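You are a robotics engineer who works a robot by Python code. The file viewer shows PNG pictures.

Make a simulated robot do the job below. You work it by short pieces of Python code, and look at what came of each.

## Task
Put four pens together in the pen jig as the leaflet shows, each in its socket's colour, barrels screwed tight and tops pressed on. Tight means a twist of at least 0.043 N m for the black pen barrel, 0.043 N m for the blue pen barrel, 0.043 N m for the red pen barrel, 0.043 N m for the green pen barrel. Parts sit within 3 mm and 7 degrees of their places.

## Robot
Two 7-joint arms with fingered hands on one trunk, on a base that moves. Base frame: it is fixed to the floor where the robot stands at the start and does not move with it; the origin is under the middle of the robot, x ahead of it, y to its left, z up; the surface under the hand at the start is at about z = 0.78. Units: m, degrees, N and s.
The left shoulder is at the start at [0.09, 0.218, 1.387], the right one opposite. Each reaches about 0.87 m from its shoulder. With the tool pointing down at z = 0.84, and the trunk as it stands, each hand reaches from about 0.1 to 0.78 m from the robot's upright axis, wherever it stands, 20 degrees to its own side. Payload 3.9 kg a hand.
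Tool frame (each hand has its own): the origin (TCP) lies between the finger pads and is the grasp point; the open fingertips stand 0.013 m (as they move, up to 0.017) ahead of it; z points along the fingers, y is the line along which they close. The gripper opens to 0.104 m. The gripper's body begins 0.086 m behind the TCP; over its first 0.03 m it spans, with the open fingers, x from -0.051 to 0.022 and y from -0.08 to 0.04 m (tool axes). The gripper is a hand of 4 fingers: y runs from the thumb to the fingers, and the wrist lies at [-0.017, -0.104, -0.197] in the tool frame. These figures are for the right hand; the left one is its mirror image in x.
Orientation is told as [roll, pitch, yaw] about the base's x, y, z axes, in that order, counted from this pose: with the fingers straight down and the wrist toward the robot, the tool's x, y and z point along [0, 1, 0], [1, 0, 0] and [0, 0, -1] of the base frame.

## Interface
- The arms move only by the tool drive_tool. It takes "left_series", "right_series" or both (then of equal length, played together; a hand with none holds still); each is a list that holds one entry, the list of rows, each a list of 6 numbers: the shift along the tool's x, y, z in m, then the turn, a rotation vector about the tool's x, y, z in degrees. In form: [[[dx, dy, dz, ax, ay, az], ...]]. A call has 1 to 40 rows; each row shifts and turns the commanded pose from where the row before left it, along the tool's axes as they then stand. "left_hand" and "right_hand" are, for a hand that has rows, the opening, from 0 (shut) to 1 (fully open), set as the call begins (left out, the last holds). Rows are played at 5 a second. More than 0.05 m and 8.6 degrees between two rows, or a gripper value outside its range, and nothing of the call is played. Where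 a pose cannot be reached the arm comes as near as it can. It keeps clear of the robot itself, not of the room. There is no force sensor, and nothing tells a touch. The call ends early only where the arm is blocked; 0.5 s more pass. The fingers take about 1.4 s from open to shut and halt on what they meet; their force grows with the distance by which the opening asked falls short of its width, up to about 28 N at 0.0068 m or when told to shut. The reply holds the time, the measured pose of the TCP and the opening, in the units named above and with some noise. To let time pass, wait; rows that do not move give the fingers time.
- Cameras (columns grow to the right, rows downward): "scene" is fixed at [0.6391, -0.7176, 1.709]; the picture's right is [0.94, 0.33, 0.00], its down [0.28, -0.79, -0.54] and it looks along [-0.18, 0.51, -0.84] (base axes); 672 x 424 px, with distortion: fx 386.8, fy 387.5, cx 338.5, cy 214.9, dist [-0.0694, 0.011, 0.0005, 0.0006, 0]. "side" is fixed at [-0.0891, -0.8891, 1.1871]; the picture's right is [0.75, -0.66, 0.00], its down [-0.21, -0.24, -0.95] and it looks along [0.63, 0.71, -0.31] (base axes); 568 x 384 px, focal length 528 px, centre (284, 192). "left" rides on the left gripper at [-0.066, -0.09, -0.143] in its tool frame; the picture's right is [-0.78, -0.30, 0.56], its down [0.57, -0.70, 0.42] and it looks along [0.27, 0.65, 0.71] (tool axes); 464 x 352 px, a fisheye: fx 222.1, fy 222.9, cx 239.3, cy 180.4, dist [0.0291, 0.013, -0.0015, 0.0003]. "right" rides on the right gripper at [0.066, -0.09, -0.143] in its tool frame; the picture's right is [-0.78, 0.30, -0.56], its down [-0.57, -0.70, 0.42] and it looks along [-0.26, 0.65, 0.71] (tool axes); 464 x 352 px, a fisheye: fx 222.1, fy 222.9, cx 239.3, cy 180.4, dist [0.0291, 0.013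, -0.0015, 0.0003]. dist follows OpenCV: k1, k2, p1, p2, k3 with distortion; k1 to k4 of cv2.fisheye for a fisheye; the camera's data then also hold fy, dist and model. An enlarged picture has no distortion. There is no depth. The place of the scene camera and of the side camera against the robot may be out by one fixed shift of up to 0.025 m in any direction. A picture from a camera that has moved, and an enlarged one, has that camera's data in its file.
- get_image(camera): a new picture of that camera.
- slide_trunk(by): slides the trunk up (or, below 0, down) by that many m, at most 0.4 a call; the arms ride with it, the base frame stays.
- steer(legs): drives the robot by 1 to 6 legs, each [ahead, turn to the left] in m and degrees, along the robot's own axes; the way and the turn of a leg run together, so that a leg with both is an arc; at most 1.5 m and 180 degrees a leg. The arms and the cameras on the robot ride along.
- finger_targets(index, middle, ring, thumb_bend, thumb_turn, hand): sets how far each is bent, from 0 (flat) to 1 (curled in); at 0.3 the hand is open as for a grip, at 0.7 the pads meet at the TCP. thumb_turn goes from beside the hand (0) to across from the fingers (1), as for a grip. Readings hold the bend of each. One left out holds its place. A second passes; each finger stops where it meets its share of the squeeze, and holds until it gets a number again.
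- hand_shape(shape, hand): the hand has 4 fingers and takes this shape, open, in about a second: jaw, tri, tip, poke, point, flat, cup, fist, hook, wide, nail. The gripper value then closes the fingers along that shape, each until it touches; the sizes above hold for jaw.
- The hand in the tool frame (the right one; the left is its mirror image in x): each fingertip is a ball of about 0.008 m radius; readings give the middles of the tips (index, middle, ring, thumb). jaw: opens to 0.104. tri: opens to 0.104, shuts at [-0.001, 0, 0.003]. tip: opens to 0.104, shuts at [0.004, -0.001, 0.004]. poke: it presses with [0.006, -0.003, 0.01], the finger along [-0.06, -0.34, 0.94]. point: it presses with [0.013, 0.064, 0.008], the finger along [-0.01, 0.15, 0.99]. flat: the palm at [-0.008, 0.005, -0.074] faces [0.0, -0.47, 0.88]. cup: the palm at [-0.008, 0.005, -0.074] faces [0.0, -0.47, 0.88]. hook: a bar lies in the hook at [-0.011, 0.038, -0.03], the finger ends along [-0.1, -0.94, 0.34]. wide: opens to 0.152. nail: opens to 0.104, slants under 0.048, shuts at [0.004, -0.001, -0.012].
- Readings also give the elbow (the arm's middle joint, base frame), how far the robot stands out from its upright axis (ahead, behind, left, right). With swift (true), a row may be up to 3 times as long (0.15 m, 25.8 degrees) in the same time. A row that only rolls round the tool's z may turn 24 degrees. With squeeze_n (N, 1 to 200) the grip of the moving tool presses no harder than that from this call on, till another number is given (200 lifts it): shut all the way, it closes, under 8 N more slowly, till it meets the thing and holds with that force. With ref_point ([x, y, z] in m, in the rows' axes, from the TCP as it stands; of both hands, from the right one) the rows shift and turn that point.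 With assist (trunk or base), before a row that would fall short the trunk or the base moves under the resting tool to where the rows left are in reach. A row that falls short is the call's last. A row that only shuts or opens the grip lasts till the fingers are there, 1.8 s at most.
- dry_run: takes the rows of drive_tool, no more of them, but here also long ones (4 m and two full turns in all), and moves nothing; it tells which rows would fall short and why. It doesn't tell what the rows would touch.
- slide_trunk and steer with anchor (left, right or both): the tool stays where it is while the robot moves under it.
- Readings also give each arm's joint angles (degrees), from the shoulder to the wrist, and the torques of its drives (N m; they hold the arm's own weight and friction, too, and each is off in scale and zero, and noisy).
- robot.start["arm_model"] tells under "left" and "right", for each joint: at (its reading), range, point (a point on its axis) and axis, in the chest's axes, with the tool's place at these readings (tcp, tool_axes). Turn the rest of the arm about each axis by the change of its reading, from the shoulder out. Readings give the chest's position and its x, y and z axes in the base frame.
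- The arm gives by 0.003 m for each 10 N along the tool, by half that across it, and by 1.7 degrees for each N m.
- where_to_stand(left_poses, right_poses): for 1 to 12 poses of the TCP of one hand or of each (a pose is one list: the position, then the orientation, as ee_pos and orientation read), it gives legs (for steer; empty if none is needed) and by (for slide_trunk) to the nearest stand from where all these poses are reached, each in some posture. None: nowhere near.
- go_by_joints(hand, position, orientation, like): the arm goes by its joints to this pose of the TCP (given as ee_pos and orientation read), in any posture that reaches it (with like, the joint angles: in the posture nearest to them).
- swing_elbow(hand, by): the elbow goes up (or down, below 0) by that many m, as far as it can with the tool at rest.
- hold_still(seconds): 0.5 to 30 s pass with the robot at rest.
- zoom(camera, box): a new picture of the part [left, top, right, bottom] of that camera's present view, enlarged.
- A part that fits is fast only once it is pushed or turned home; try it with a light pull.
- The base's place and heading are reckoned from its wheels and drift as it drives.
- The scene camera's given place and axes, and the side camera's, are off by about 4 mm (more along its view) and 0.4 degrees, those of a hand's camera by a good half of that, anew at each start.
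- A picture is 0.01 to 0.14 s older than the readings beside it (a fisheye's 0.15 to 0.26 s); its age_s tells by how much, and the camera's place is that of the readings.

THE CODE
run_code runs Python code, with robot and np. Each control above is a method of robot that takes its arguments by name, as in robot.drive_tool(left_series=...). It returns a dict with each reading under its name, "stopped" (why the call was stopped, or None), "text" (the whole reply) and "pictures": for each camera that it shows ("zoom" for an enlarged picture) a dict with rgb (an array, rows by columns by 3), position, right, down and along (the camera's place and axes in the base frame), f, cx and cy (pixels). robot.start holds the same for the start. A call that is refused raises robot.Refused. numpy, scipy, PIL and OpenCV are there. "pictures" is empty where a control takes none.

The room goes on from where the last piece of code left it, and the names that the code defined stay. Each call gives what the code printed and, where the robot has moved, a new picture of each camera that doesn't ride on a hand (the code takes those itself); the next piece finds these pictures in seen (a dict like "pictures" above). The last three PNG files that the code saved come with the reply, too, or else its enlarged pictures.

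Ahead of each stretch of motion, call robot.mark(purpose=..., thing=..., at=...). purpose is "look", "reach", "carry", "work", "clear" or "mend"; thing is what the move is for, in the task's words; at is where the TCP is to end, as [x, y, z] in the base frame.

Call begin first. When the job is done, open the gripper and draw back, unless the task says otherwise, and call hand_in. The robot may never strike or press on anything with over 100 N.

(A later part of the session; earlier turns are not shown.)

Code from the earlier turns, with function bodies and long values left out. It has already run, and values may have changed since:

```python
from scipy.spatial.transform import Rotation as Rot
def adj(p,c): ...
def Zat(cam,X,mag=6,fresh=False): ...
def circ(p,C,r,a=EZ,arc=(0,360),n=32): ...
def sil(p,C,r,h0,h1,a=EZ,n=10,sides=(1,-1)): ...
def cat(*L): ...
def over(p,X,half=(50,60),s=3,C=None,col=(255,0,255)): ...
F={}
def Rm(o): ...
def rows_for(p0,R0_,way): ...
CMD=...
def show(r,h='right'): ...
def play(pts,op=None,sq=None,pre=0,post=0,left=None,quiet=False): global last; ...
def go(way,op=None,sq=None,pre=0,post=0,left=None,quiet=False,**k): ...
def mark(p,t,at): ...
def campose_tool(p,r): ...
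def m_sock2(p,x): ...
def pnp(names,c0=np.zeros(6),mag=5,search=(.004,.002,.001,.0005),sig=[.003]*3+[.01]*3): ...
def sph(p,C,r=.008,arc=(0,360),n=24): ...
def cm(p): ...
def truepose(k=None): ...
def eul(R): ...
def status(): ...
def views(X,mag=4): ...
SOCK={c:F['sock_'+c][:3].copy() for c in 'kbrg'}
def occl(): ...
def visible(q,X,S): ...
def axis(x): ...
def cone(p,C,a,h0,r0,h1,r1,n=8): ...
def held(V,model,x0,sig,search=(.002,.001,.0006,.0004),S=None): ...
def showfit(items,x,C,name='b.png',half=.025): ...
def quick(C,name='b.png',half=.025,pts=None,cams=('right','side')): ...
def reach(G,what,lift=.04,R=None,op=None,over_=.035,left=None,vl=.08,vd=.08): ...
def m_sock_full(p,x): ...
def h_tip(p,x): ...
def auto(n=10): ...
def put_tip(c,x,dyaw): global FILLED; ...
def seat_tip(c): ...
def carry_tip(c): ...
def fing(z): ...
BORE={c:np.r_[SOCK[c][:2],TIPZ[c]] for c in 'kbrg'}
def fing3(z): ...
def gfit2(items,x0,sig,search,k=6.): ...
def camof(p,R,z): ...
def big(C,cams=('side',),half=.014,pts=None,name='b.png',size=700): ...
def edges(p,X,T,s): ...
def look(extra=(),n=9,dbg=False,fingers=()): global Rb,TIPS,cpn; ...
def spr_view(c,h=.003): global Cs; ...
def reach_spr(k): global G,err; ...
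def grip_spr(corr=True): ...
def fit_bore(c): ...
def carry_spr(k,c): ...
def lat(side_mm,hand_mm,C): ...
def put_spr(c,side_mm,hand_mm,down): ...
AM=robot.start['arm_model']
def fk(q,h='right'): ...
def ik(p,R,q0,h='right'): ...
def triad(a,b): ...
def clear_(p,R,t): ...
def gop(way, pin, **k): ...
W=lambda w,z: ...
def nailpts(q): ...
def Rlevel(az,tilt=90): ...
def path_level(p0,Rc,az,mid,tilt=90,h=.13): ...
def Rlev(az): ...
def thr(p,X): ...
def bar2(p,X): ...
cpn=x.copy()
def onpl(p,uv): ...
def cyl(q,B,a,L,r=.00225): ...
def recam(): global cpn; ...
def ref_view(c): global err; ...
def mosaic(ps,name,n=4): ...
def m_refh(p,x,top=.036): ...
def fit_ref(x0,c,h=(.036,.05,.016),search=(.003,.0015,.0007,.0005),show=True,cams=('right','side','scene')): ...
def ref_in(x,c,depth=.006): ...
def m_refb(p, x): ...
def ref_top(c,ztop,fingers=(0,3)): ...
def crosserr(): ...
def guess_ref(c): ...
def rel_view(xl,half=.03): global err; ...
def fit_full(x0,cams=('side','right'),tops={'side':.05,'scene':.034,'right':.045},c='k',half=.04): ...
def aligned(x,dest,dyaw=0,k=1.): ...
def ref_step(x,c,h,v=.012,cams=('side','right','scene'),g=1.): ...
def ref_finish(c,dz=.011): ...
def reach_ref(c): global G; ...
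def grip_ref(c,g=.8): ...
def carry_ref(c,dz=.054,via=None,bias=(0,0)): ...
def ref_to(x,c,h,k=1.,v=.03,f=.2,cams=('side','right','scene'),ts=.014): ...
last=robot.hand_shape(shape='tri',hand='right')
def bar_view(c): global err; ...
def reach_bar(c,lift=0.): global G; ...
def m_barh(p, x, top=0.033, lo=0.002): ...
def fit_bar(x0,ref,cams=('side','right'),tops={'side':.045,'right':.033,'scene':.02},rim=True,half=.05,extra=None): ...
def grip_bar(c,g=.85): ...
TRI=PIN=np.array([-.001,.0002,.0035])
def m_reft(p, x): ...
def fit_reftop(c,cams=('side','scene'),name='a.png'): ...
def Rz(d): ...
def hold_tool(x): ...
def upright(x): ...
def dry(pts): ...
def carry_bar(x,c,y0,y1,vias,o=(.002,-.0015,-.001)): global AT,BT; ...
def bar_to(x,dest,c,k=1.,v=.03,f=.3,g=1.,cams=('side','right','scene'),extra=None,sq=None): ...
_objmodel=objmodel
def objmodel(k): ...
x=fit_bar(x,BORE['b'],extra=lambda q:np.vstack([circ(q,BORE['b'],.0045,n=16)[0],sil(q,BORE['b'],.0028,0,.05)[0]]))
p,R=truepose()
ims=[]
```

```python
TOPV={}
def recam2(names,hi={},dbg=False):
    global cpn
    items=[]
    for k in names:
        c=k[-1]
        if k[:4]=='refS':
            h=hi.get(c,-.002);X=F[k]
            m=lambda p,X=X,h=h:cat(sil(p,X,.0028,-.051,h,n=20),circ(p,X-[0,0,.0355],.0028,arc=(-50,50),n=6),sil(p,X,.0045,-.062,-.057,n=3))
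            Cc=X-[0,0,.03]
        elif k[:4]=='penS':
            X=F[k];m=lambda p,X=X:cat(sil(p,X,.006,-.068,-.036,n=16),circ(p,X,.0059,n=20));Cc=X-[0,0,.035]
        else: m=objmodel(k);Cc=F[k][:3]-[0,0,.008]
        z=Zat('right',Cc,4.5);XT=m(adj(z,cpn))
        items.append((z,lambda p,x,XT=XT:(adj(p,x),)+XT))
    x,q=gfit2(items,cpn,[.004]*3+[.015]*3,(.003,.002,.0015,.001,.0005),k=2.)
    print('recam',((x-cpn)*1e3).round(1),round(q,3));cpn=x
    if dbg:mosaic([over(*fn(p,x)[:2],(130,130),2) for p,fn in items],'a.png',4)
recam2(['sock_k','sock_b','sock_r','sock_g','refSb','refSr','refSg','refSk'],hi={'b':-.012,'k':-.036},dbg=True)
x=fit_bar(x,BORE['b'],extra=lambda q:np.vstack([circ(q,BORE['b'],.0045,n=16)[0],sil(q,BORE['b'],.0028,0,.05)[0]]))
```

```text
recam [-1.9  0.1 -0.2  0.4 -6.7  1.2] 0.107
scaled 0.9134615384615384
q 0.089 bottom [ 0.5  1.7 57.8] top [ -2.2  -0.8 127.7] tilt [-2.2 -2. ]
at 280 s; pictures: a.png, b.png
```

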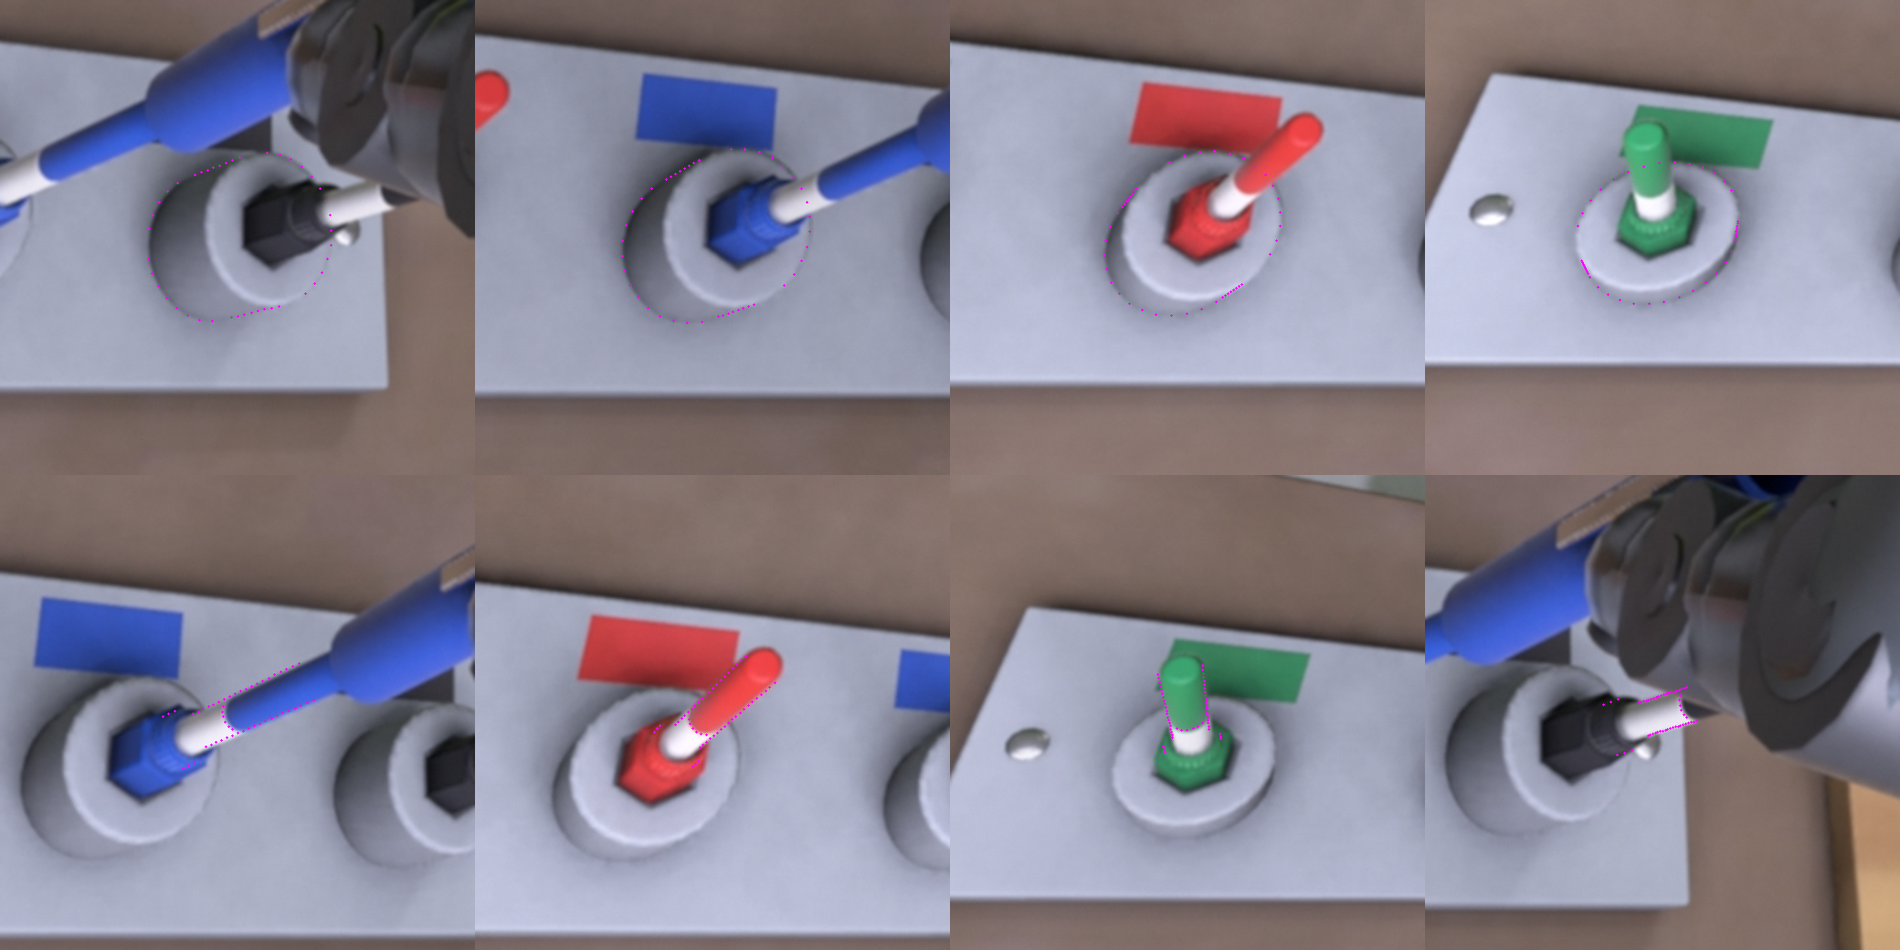

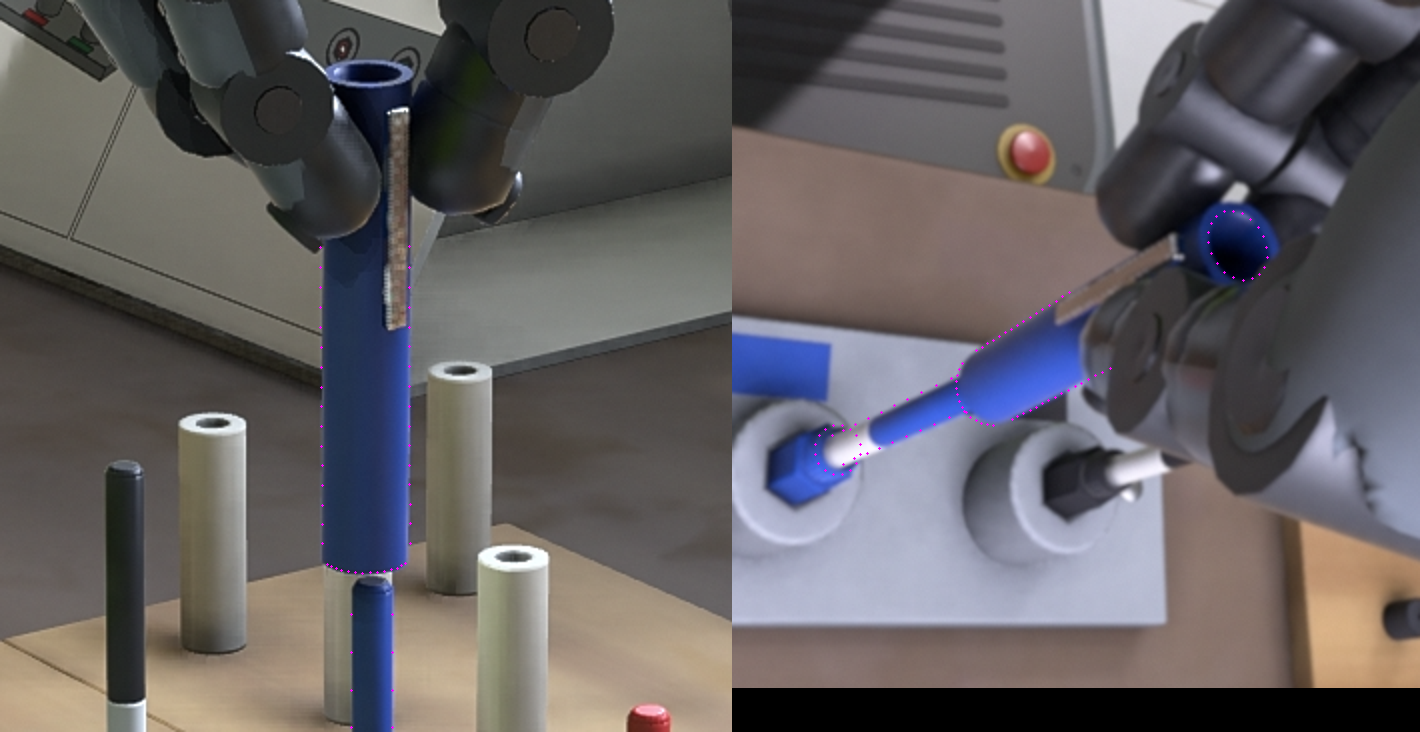

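```python
def bar_look(x0,c,hi=None,cams=('side','right')):
    look(['sock_'+c],fingers=(0,1,3));p,R=status();print(last['right_width'],last['right_bend'])
    names=[k for k in auto(12) if k[:4] in('sock','refS','penS')];names=list(dict.fromkeys(['sock_'+c]+names))
    h=x0[2]-.890-.012
    if h>-.045 and 'refS'+c not in names:names.append('refS'+c)
    if h<=-.045 and 'refS'+c in names:names.remove('refS'+c)
    recam2(names,hi={c:h})
    x=fit_bar(x0,BORE[c],cams=cams,extra=lambda q:np.vstack([circ(q,BORE[c],.0045,n=16)[0],sil(q,BORE[c],.0028,0,max(x0[2]-BORE[c][2]-.005,.001),n=6)[0]]))
    print('axis in tool',(R.T@(x[:3]+axis(x)*.058-p)*1e3).round(1),np.degrees(R.T@axis(x))[:2].round(1));return x
def bar_to(x,dest,c,k=1.,v=.03,f=.3,g=1.,cams=('side','right'),sq=None):
    dest=np.array(dest,float);d2=dest.copy();d2[:2]=x[:2]+g*(dest[:2]-x[:2])
    tg,Rn=aligned(x,d2,k=k);p0=CMD['right'][0]
    mid=tg.copy();mid[2]=p0[2]+f*(tg[2]-p0[2])
    go([(mid,Rn,min(v,.015)),(tg,Rn,v)],blend=.002,post=2,w=8,quiet=True,sq=sq)
    return bar_look([*dest,x[3]*(1-k),x[4]*(1-k)],c,cams=cams)
BORE['b'][:2]+=[.0002,.0002];F['refSb'][:2]=BORE['b'][:2]
x=bar_to(x,BORE['b']+[0,0,.043],'b',f=.08,v=.02)
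```

```text
pnp ['sock_b', 'refSg', 'refSr', 'sock_g', 'sock_r'] q 0.093 tips [[0.0068, 0.0073, 0.0049], [-0.0113, 0.0072, 0.0034], [0.0014, -0.0123, 0.0019]]
true [ 0.4459 -0.2737  0.9397] true-cmd [0.0035 0.0014 0.0012] true-read [ 0.0034  0.0003 -0.0001] eul [  1.4873  -0.9838 149.9675] pinch [ 0.4459 -0.2785  0.9363]
0.0042 [0.7, 0.7, 1.0, 0.67, 1.0]
recam [-0.7  0.6 -0.7 -1.1 -2.1  5.1] 0.115
q 0.096 bottom [ 1.   2.2 42.1] top [  0.9   2.2 112.1] tilt [-0.1  0.1]
axis in tool [-0.8  1.4  4.4] [1.5 1.1]
at 282 s; pictures: scene, side, b.png
```

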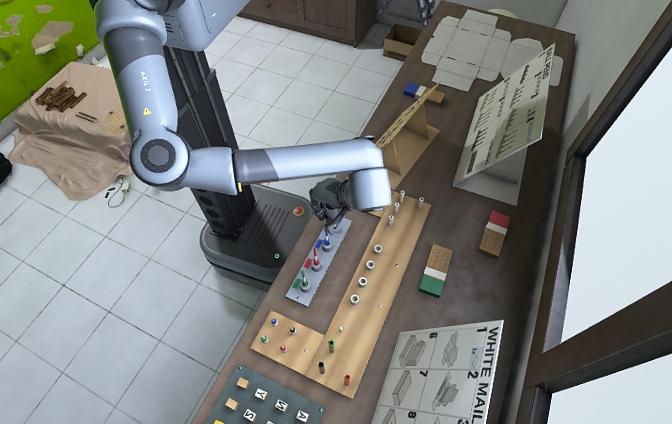

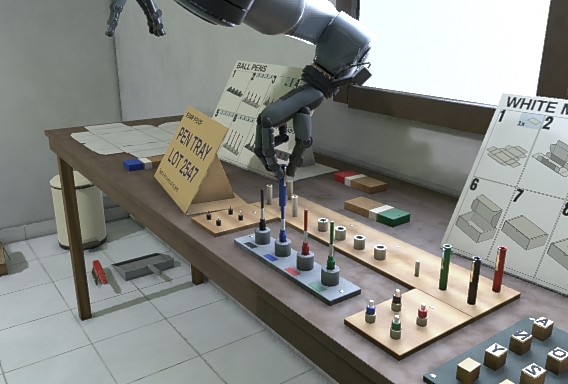

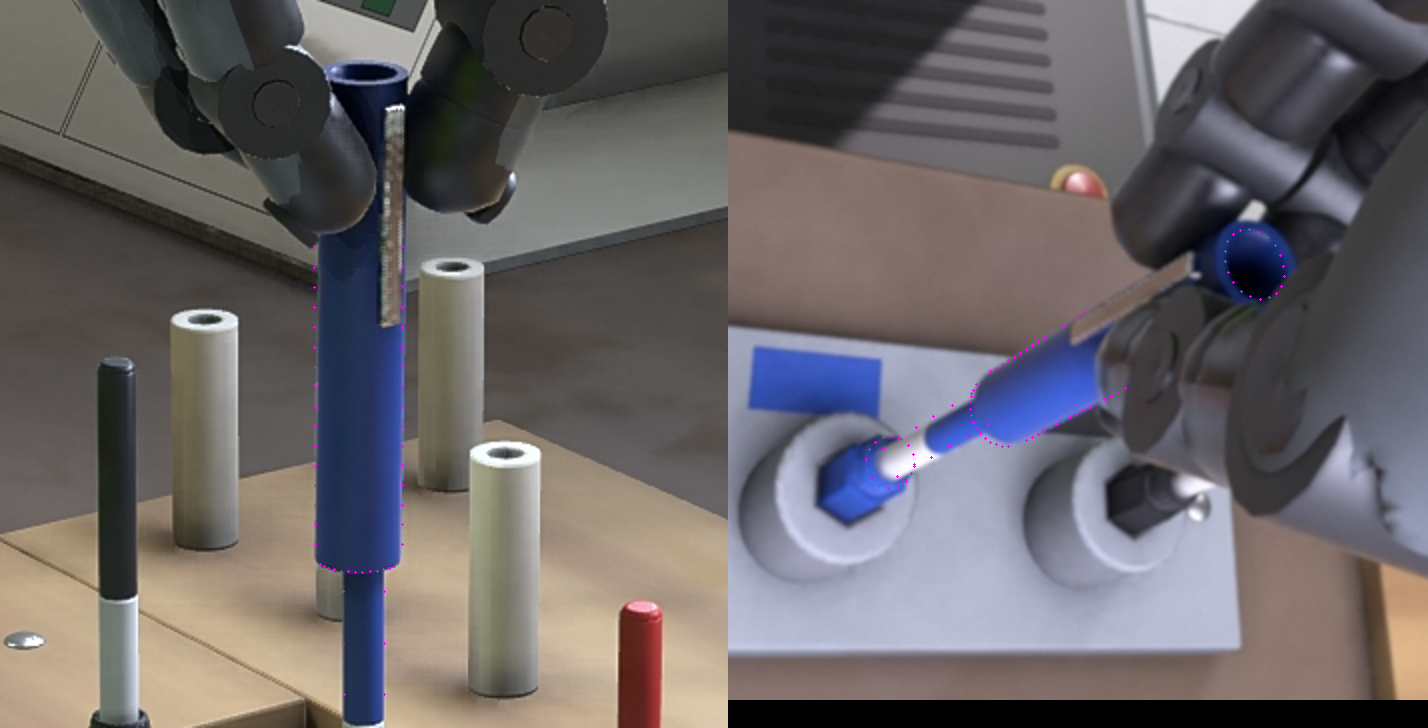

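```python
x=bar_to(x,BORE['b']+[0,0,.003],'b',f=.15,v=.04,k=0.,g=.9)
```

```text
pnp ['sock_b', 'refSg', 'refSr', 'sock_g', 'sock_r'] q 0.084 tips [[0.0068, 0.0071, 0.005], [-0.0113, 0.0072, 0.0034], [-0.0001, -0.0114, 0.0027]]
true [ 0.444  -0.277   0.9001] true-cmd [0.0025 0.0001 0.0007] true-read [ 0.0035  0.0014 -0.0007] eul [  1.5176  -0.981  149.9801] pinch [ 0.4441 -0.281   0.8963]
0.0024 [0.7, 0.7, 1.0, 0.68, 1.0]
recam [ 0.2  0.1 -0.  -0.   1.   0.3] 0.077
q 0.076 bottom [-0.8  0.2  3. ] top [-0.4 -1.  73. ] tilt [ 0.3 -1. ]
axis in tool [-1.3  1.1  3.9] [2.2 0.2]
at 284 s; pictures: scene, side, b.png
```

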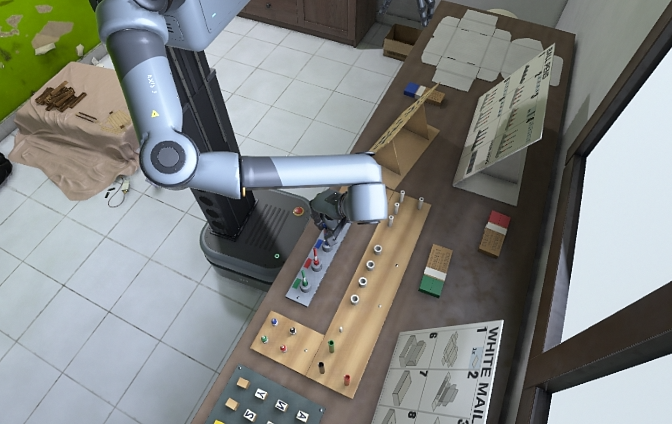

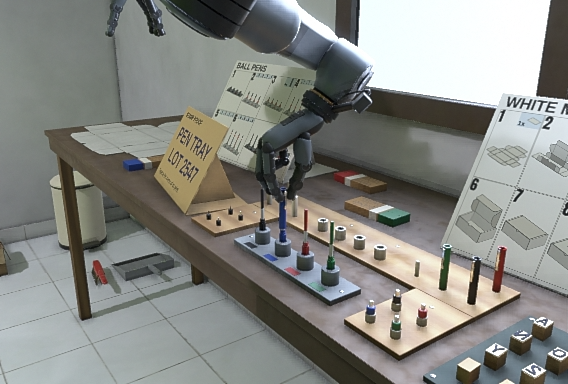

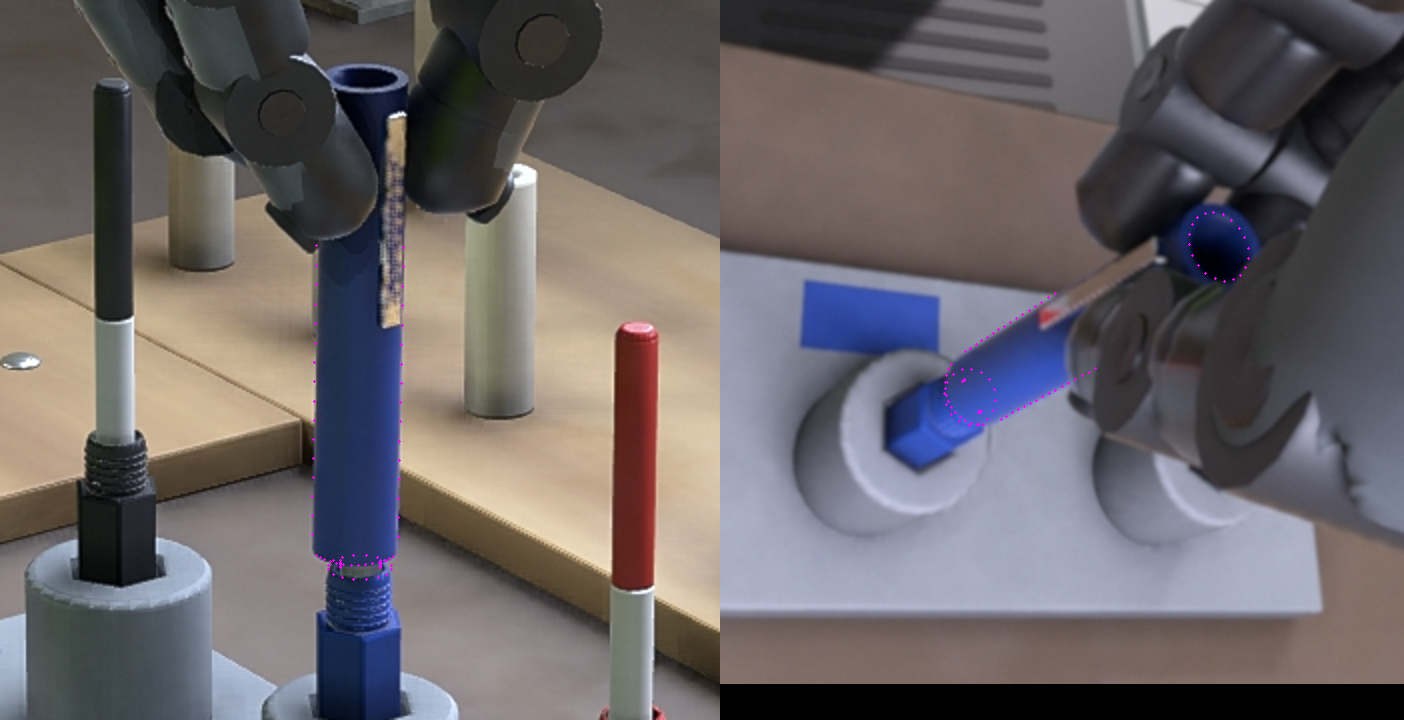

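```python
def gapview(c,name='a.png',cams=('side',)):
    big(BORE[c]-[0,0,.003],cams=cams,half=.012,size=600,name=name,pts=lambda q:np.vstack([circ(q,BORE[c]-[0,0,h*.001],.006,arc=(-1,1),n=1)[0] for h in range(-3,10)]+[circ(q,BORE[c],.006,arc=(-90,90),n=16)[0]]))
x=bar_to(x,BORE['b']+[0,0,-.002],'b',f=.25,v=.008,k=0.,g=.75)
gapview('b')
```

```text
pnp ['sock_b', 'refSg', 'refSr', 'sock_g', 'sock_r'] q 0.09 tips [[0.0069, 0.0074, 0.0049], [-0.0113, 0.0071, 0.0033], [0.0007, -0.0105, 0.0031]]
true [ 0.4451 -0.2769  0.8964] true-cmd [0.003  0.0003 0.002 ] true-read [ 0.0033 -0.0005  0.0012] eul [  1.535   -1.0434 149.9591] pinch [ 0.4444 -0.2811  0.8924]
0.0027 [0.69, 0.7, 1.0, 0.67, 1.0]
recam [-0.   0.2 -0.5 -0.7  0.1  0.3] 0.076
q 0.074 bottom [ 1.6 -0.3 -1. ] top [ 0.3 -1.1 69. ] tilt [-1.  -0.6]
axis in tool [-1.1  1.1  4.2] [2.6 1.6]
[(588, 588, 3)]
at 285 s; pictures: scene, side, b.png, a.png
```

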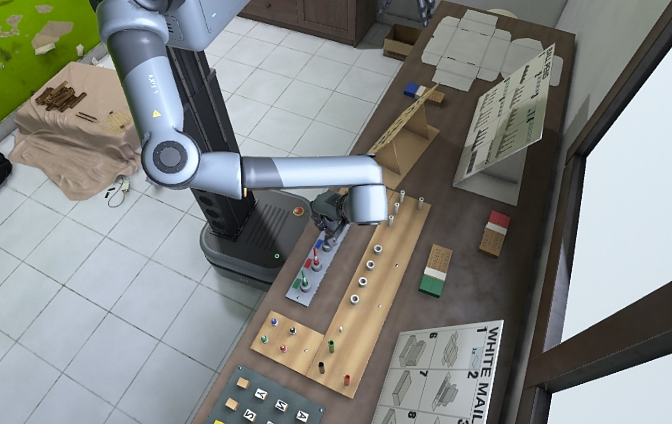

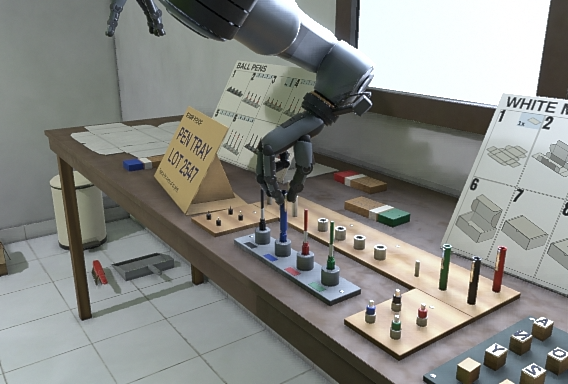

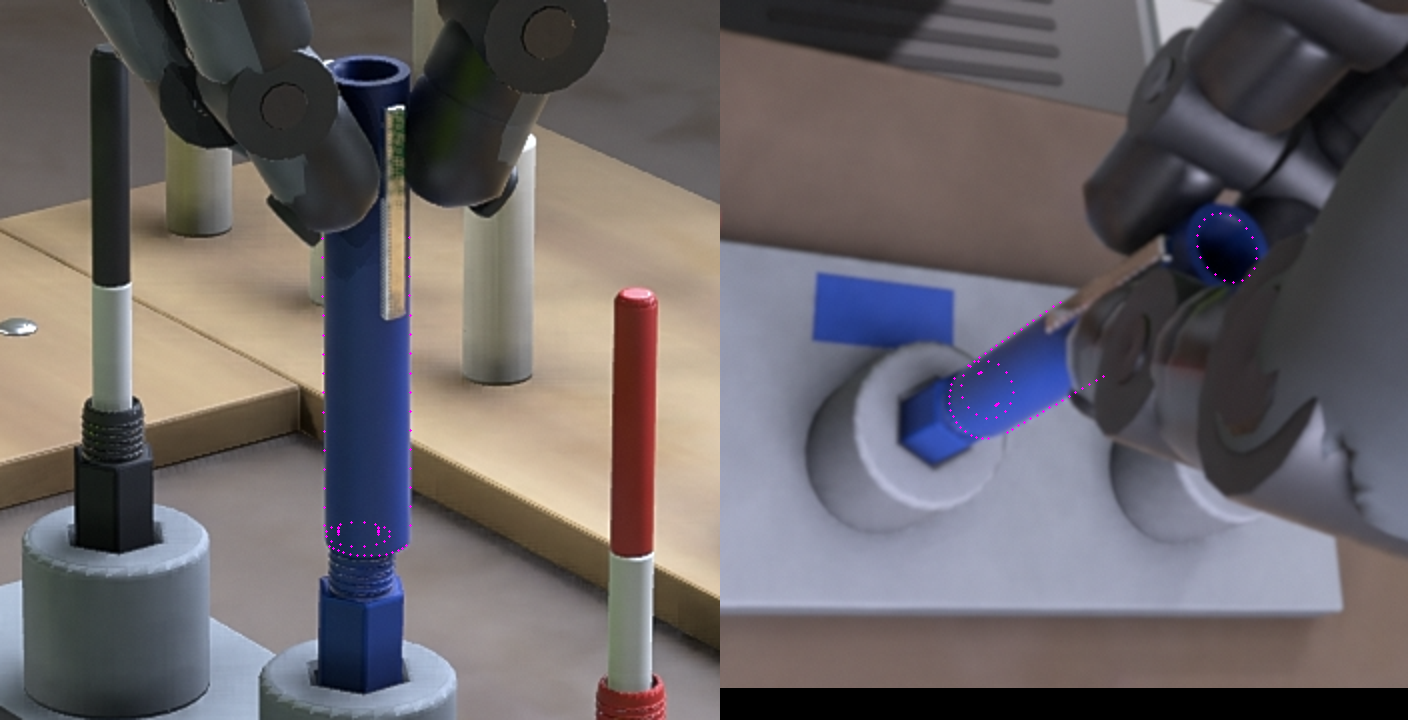

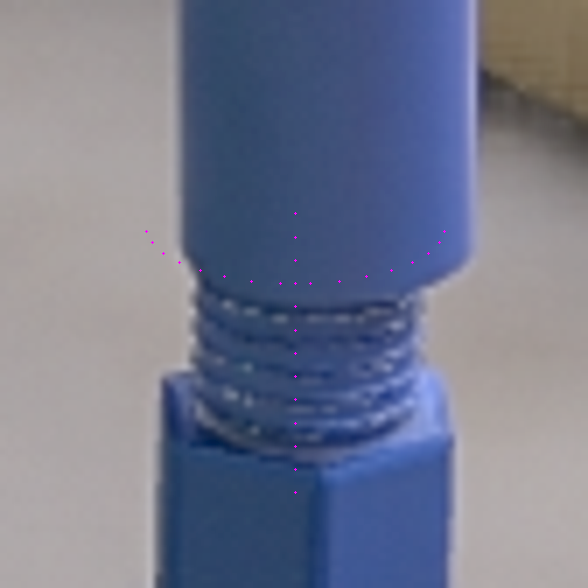

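```python
x=bar_to(x,BORE['b']+[0,0,-.0013],'b',f=.25,v=.006,k=.7,g=.8)
gapview('b')
```

```text
pnp ['sock_b', 'refSg', 'refSr', 'sock_g', 'sock_r'] q 0.097 tips [[0.0068, 0.0073, 0.0048], [-0.0114, 0.0072, 0.0034], [0.001, -0.0115, 0.0028]]
true [ 0.4441 -0.2765  0.8964] true-cmd [ 0.0025 -0.      0.0022] true-read [0.0026 0.0009 0.0012] eul [  2.2601  -1.6303 149.9639] pinch [ 0.4438 -0.281   0.8927]
0.0036 [0.7, 0.7, 1.0, 0.67, 1.0]
recam [-0.4 -0.1 -0.6 -0.1 -0.5 -0.5] 0.084
q 0.083 bottom [-0.4 -0.4 -1.5] top [-0.3 -0.1 68.5] tilt [0.1 0.3]
axis in tool [-1.5  1.1  4.6] [1.9 1.7]
[(588, 588, 3)]
at 287 s; pictures: scene, side, b.png, a.png
```

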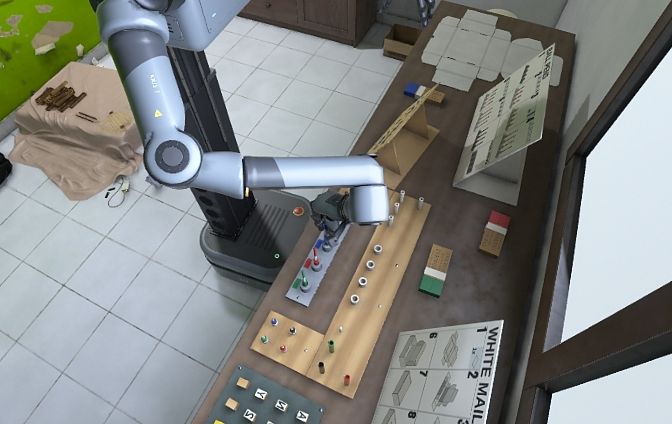

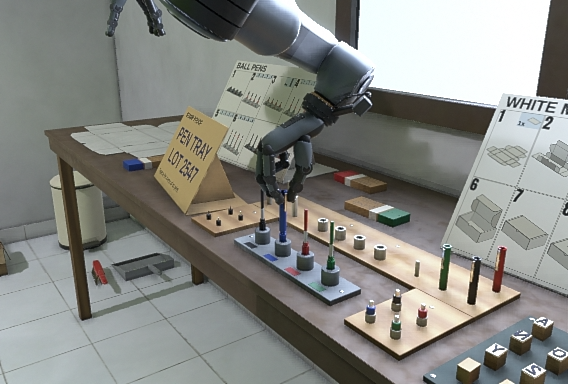

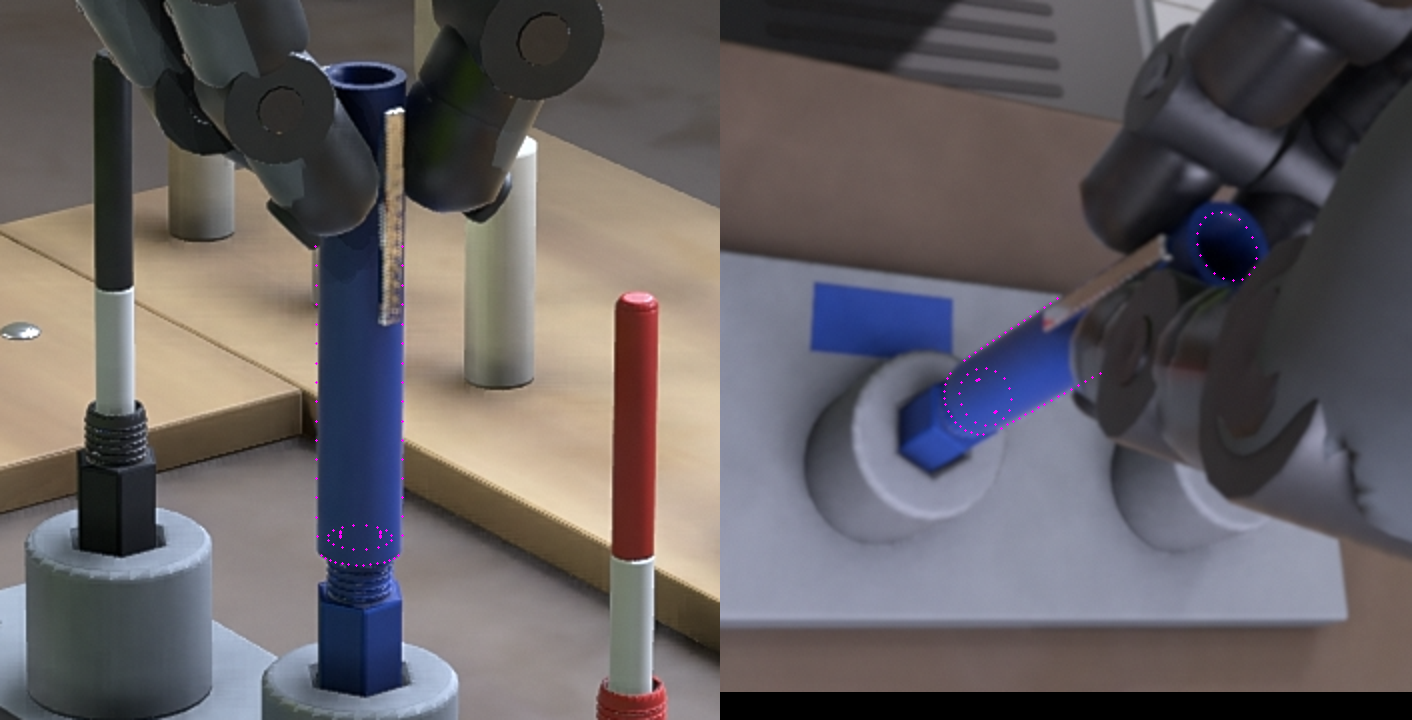

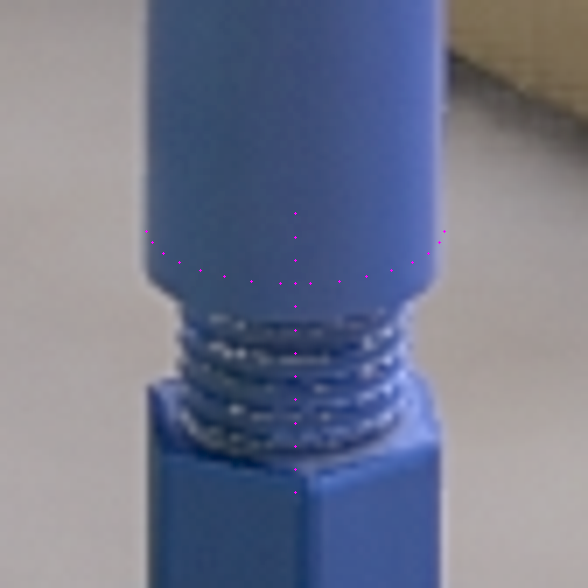

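```python
YAW=150.
def oyaw(y):return np.array([np.interp(y,[-120,-30,25,60,150,180],v) for v in ([2.3,2.2,2.0,2.2,2.6,2.6],[-.6,-.8,-2.0,-1.5,0,0])]+[0])*1e-3
def turn_pts(c,y1,dz=0,pre_dz=0,w=42,R1=None,shift=(0,0),ramp=2):
    global YAW
    p0,Rc=CMD['right'];A=np.r_[BORE[c][:2],0]-oyaw(YAW);pts=[]
    if pre_dz:pts+=[(p0+[0,0,pre_dz*.5],Rc),(p0+[0,0,pre_dz],Rc)]
    d=y1-YAW;n=int(np.ceil(abs(d)/(w*.2)))+ramp
    s=np.minimum(1,np.minimum(np.arange(1,n+1),np.arange(n,0,-1))/(ramp+1.));s=np.cumsum(s)/s.sum()
    piv=np.r_[A[:2],p0[2]-.0035]
    for t in s:
        y=YAW+d*t;Q=Rz(d*t);R=Q@Rc;P=piv+Q@(p0-piv)
        if R1 is not None:
            fixr=Rot.from_matrix(R1@(Rz(d)@Rc).T).as_rotvec();C_=Rot.from_rotvec(Rz(d*t-d)@fixr*t).as_matrix();R=C_@R;P=piv+C_@(P-piv)
        pts.append((P+oyaw(YAW)-oyaw(y)+[shift[0]*t,shift[1]*t,pre_dz+dz*t],R))
    return pts
def turn(c,y1,op=None,sq=None,pre=0,post=1,**k):
    global YAW
    pts=turn_pts(c,y1,**k)
    d=robot.dry_run(right_series=[rows_for(*CMD['right'],pts)])
    if 'every row is in reach' not in d['text']:print(d['text']);return None
    r=play(pts,op=op,sq=sq,pre=pre,post=post,quiet=True);YAW=float(y1)
    print('yaw',y1,'rows',len(pts),'t',r['t'],'ori',r['right_orientation'],'w',r['right_width'],'tq',r['right_joint torques'],r['stopped'])
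    if 'short' in r['text']:print(r['text'])
    return r
mark('work','blue barrel',CMD['right'][0]-[0,0,.006])
turn('b',30,dz=-.0005,pre_dz=-.0012,post=2)
x=bar_look(x,'b');gapview('b')
```

```text
yaw 30 rows 19 t 290.8 ori [2.6, -1.3, 30.3] w 0.0025 tq [4.63, 6.62, 6.49, 7.08, -0.65, 0.67, -0.03] None
pnp ['sock_b', 'refSr', 'refSk', 'sock_r', 'sock_k', 'spr2', 'spr4', 'spr1', 'spr3', 'bar_g'] q 0.074 tips [[0.0067, 0.0075, 0.005], [-0.0113, 0.0072, 0.0034], [0.0001, -0.0119, 0.0023]]
true [ 0.4413 -0.2722  0.8946] true-cmd [ 0.0011 -0.0004  0.0022] true-read [ 0.0017 -0.0003 -0.0013] eul [ 2.6374 -1.1873 30.1795] pinch [ 0.4377 -0.2702  0.8911]
0.0025 [0.7, 0.7, 1.0, 0.67, 1.0]
recam [ 2.8  2.3 -0.1 -8.  10.5 -3.9] 0.072
q 0.091 bottom [-0.6  0.4 -2.4] top [-1.2  2.5 67.6] tilt [-0.5  1.7]
axis in tool [-1.2  1.1  3.8] [4.4 1.6]
[(588, 588, 3)]
at 291 s; pictures: scene, side, b.png, a.png
```

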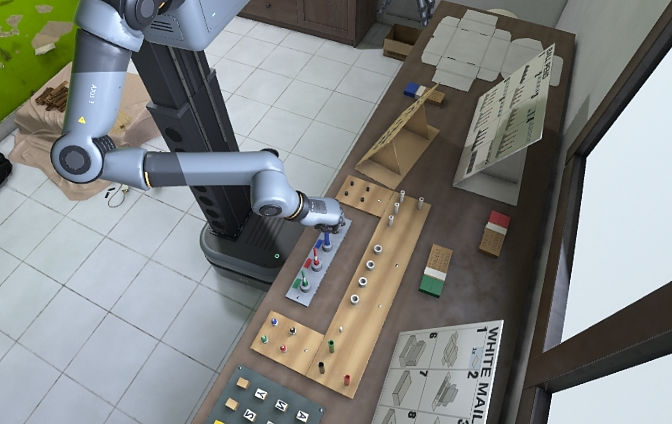

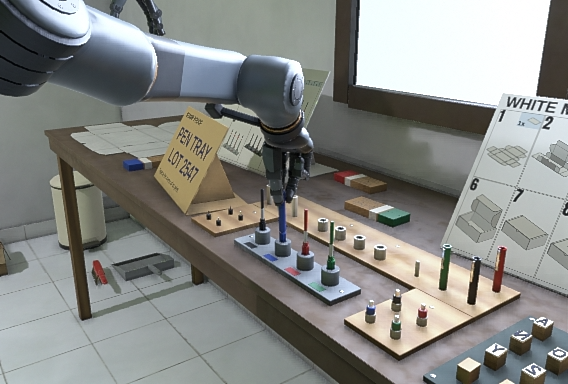

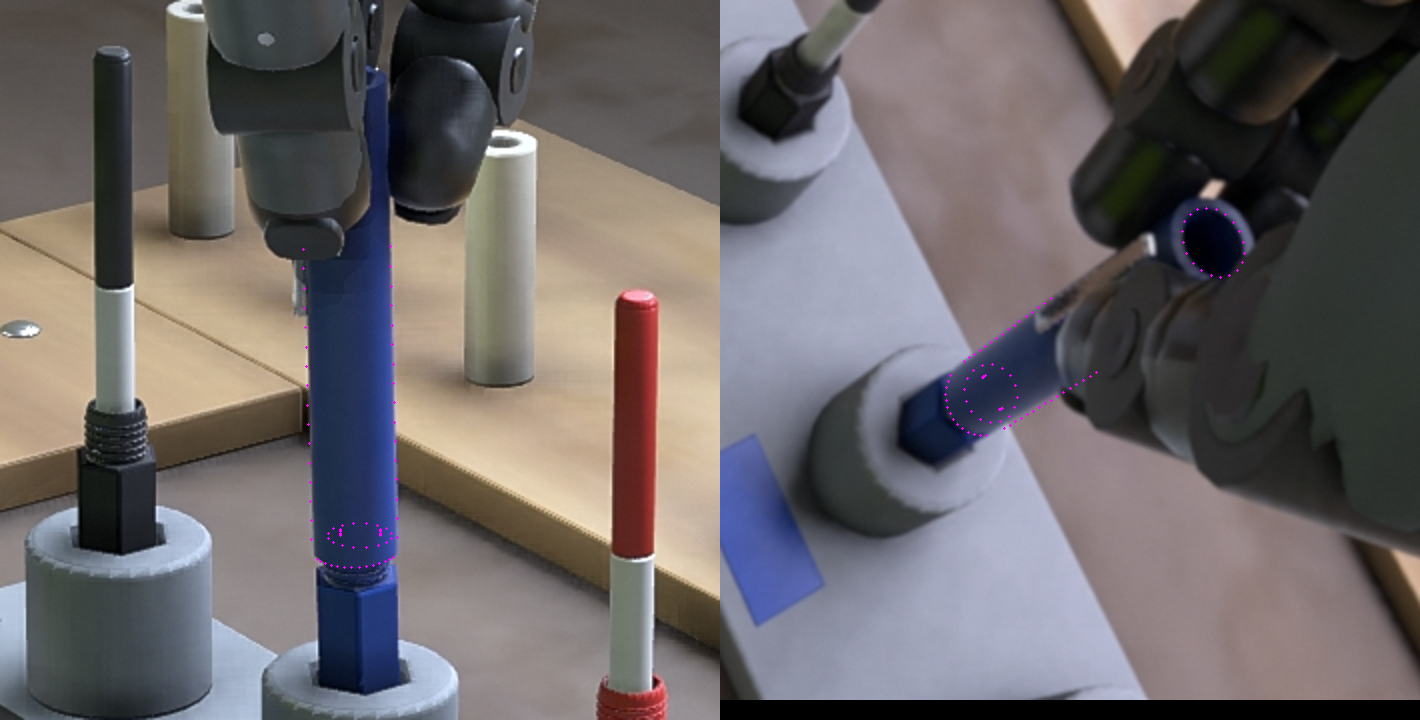

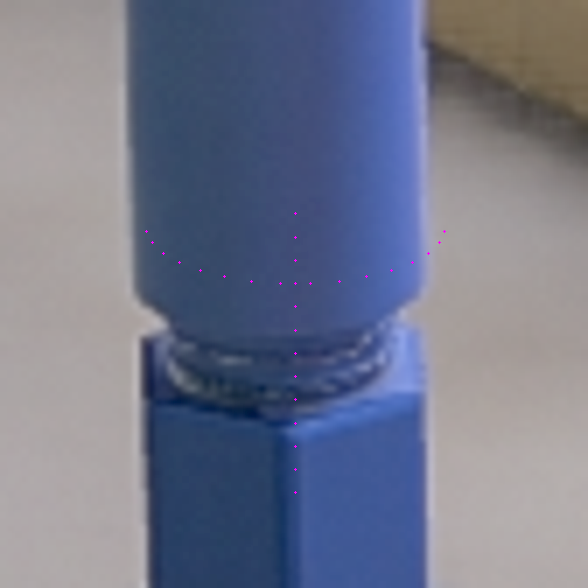

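```python
def gap(c):
    z=Zat('side',BORE[c]-[0,0,.005],6);return z
turn('b',-40,dz=-.001,pre_dz=-.002,shift=(.0008,-.0018),post=2)
x=bar_look(x-[0,0,.002,0,0],'b');gapview('b')
```

```text
yaw -40 rows 13 t 293.9 ori [2.5, -1.2, -40.0] w 0.0026 tq [3.15, 0.92, 1.96, 7.37, -0.88, 0.14, -0.06] None
pnp ['sock_b', 'refSk', 'sock_k', 'spr4', 'hold_r', 'hold_b', 'hold_g'] q 0.077 tips [[0.0069, 0.0071, 0.0039], [-0.0113, 0.0073, 0.0034], [0.0, -0.0118, 0.0022]]
true [ 0.4443 -0.2739  0.8914] true-cmd [ 0.0015 -0.0003  0.002 ] true-read [ 0.0026 -0.0004  0.0002] eul [  2.3476  -0.9839 -40.0166] pinch [ 0.4448 -0.2697  0.8885]
0.0026 [0.7, 0.7, 1.0, 0.67, 1.0]
recam [ 0.8 -0.6 -0.8  0.8  3.4  2.3] 0.063
q 0.089 bottom [ 0.   0.  -4.6] top [ 0.2 -0.3 65.4] tilt [ 0.1 -0.3]
axis in tool [-0.9  0.4  2.9] [2.2 1.2]
[(588, 588, 3)]
at 294 s; pictures: scene, side, b.png, a.png
```

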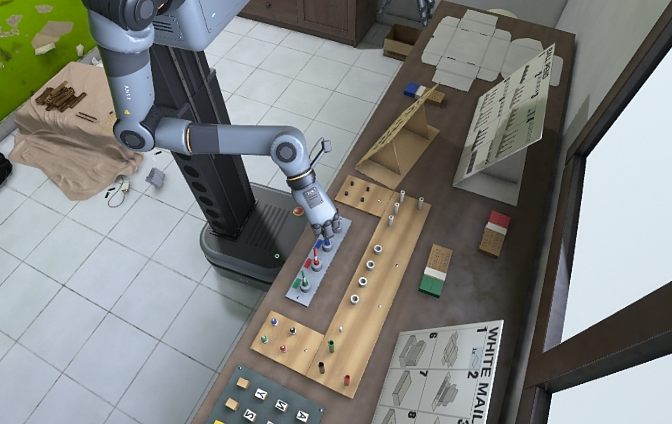

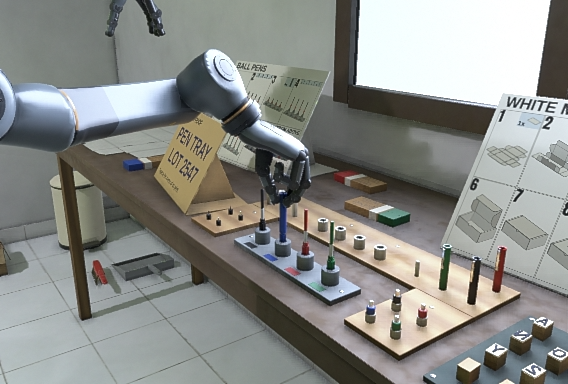

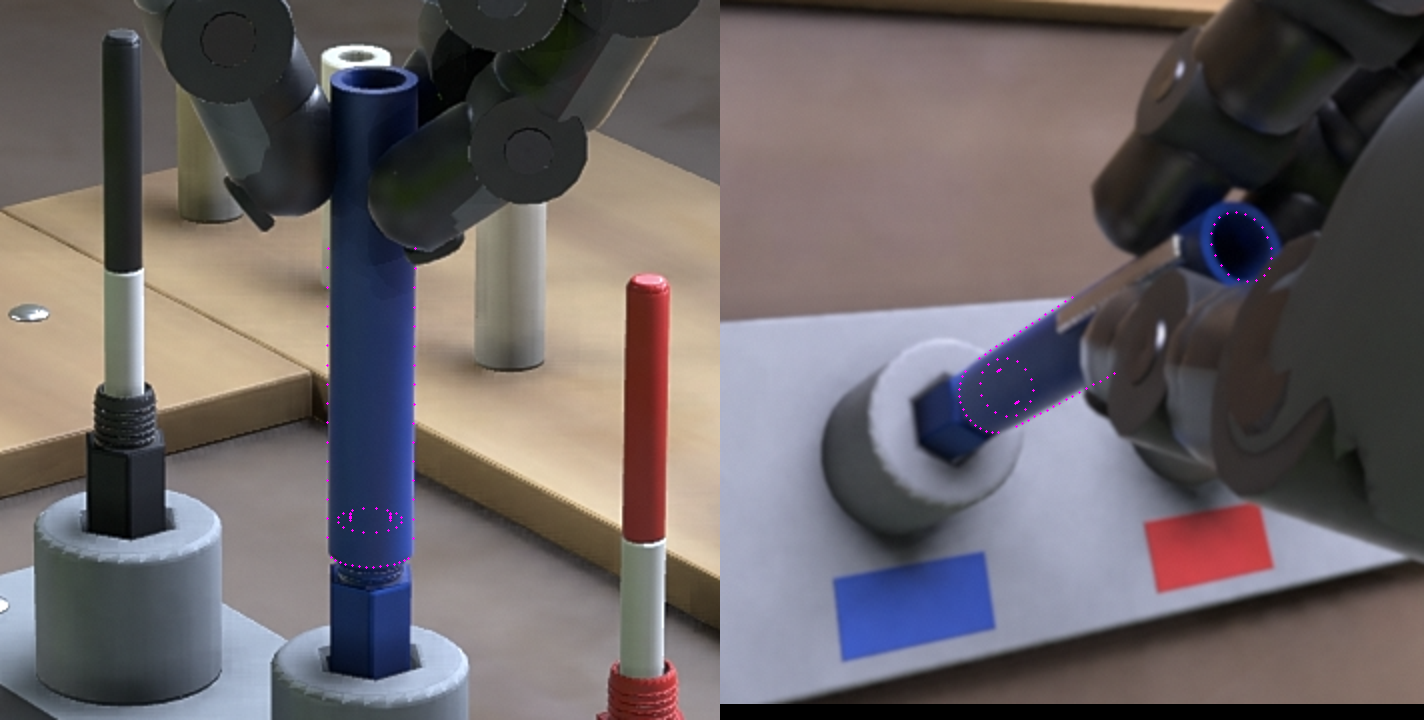

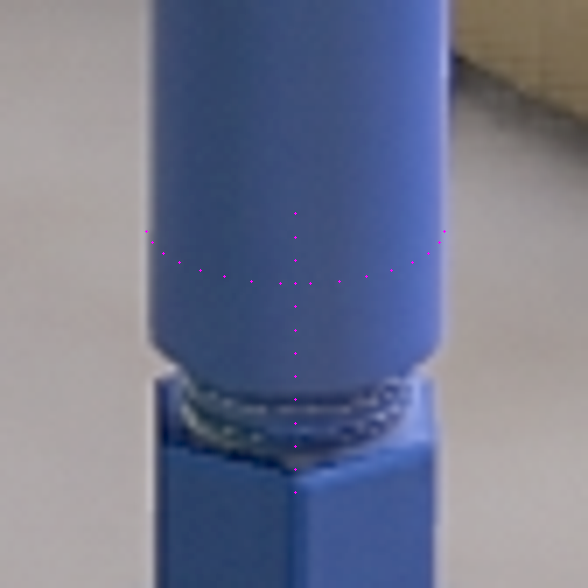

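```python
print([l for l in last['text'].split('\n') if 'allow' in l or 'angles' in l])
print(AM['right']['range'])
A=np.r_[BORE['b'][:2],.889]
for c in 'kbrg':
  A=np.r_[BORE[c][:2],.889]
  for ys in (np.arange(-40,-181,-10.),np.arange(-30,231,10.)):
    way=[(A-Rm([0,0,y])@TRI,Rm([0,0,y])) for y in ys]
    d=robot.dry_run(right_series=[rows_for(*CMD['right'],way)]);print(c,ys[0],ys[-1],d['text'].split('\n')[0][:260])
```

```text
['left_joint angles: [64.9, 104.7, -72.2, 128.6, -112.6, 47.7, -125.6]', 'right_joint angles: [-17.8, 12.9, -20.3, 108.9, -26.8, -67.5, 66.0]', "right joints allow a turn about the tool's z of: [50.0, -90.0]"]
[[-66.0, 170.0], [-23.0, 147.0], [-147.0, 147.0], [2.0, 144.0], [-164.0, 164.0], [-115.0, 115.0], [-172.0, 172.0]]
k -40.0 -180.0 right hand would fall short: row 9, 10, 11, 12, 13, 14, 15 (row 9: the arm would meet the robot's body; short by 0.0 m and 3.0 degrees; another posture of the arm reaches the last pose; with assist the robot looks for a place from which the rows are in reach)
k -30.0 230.0 every row is in reach
b -40.0 -180.0 right hand would fall short: row 11, 12, 13, 14, 15 (row 11: the arm would meet the robot's body; short by 0.001 m and 11.0 degrees; another posture of the arm reaches the last pose; with assist the robot looks for a place from which the rows are in reach)
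b -30.0 230.0 every row is in reach
r -40.0 -180.0 right hand would fall short: row 12, 13, 14, 15 (row 12: the arm would meet the robot's body; short by 0.0 m and 4.0 degrees; another posture of the arm reaches the last pose; with assist the robot looks for a place from which the rows are in reach)
r -30.0 230.0 every row is in reach
g -40.0 -180.0 every row is in reach
g -30.0 230.0 every row is in reach
at 294 s; pictures: scene, side
```

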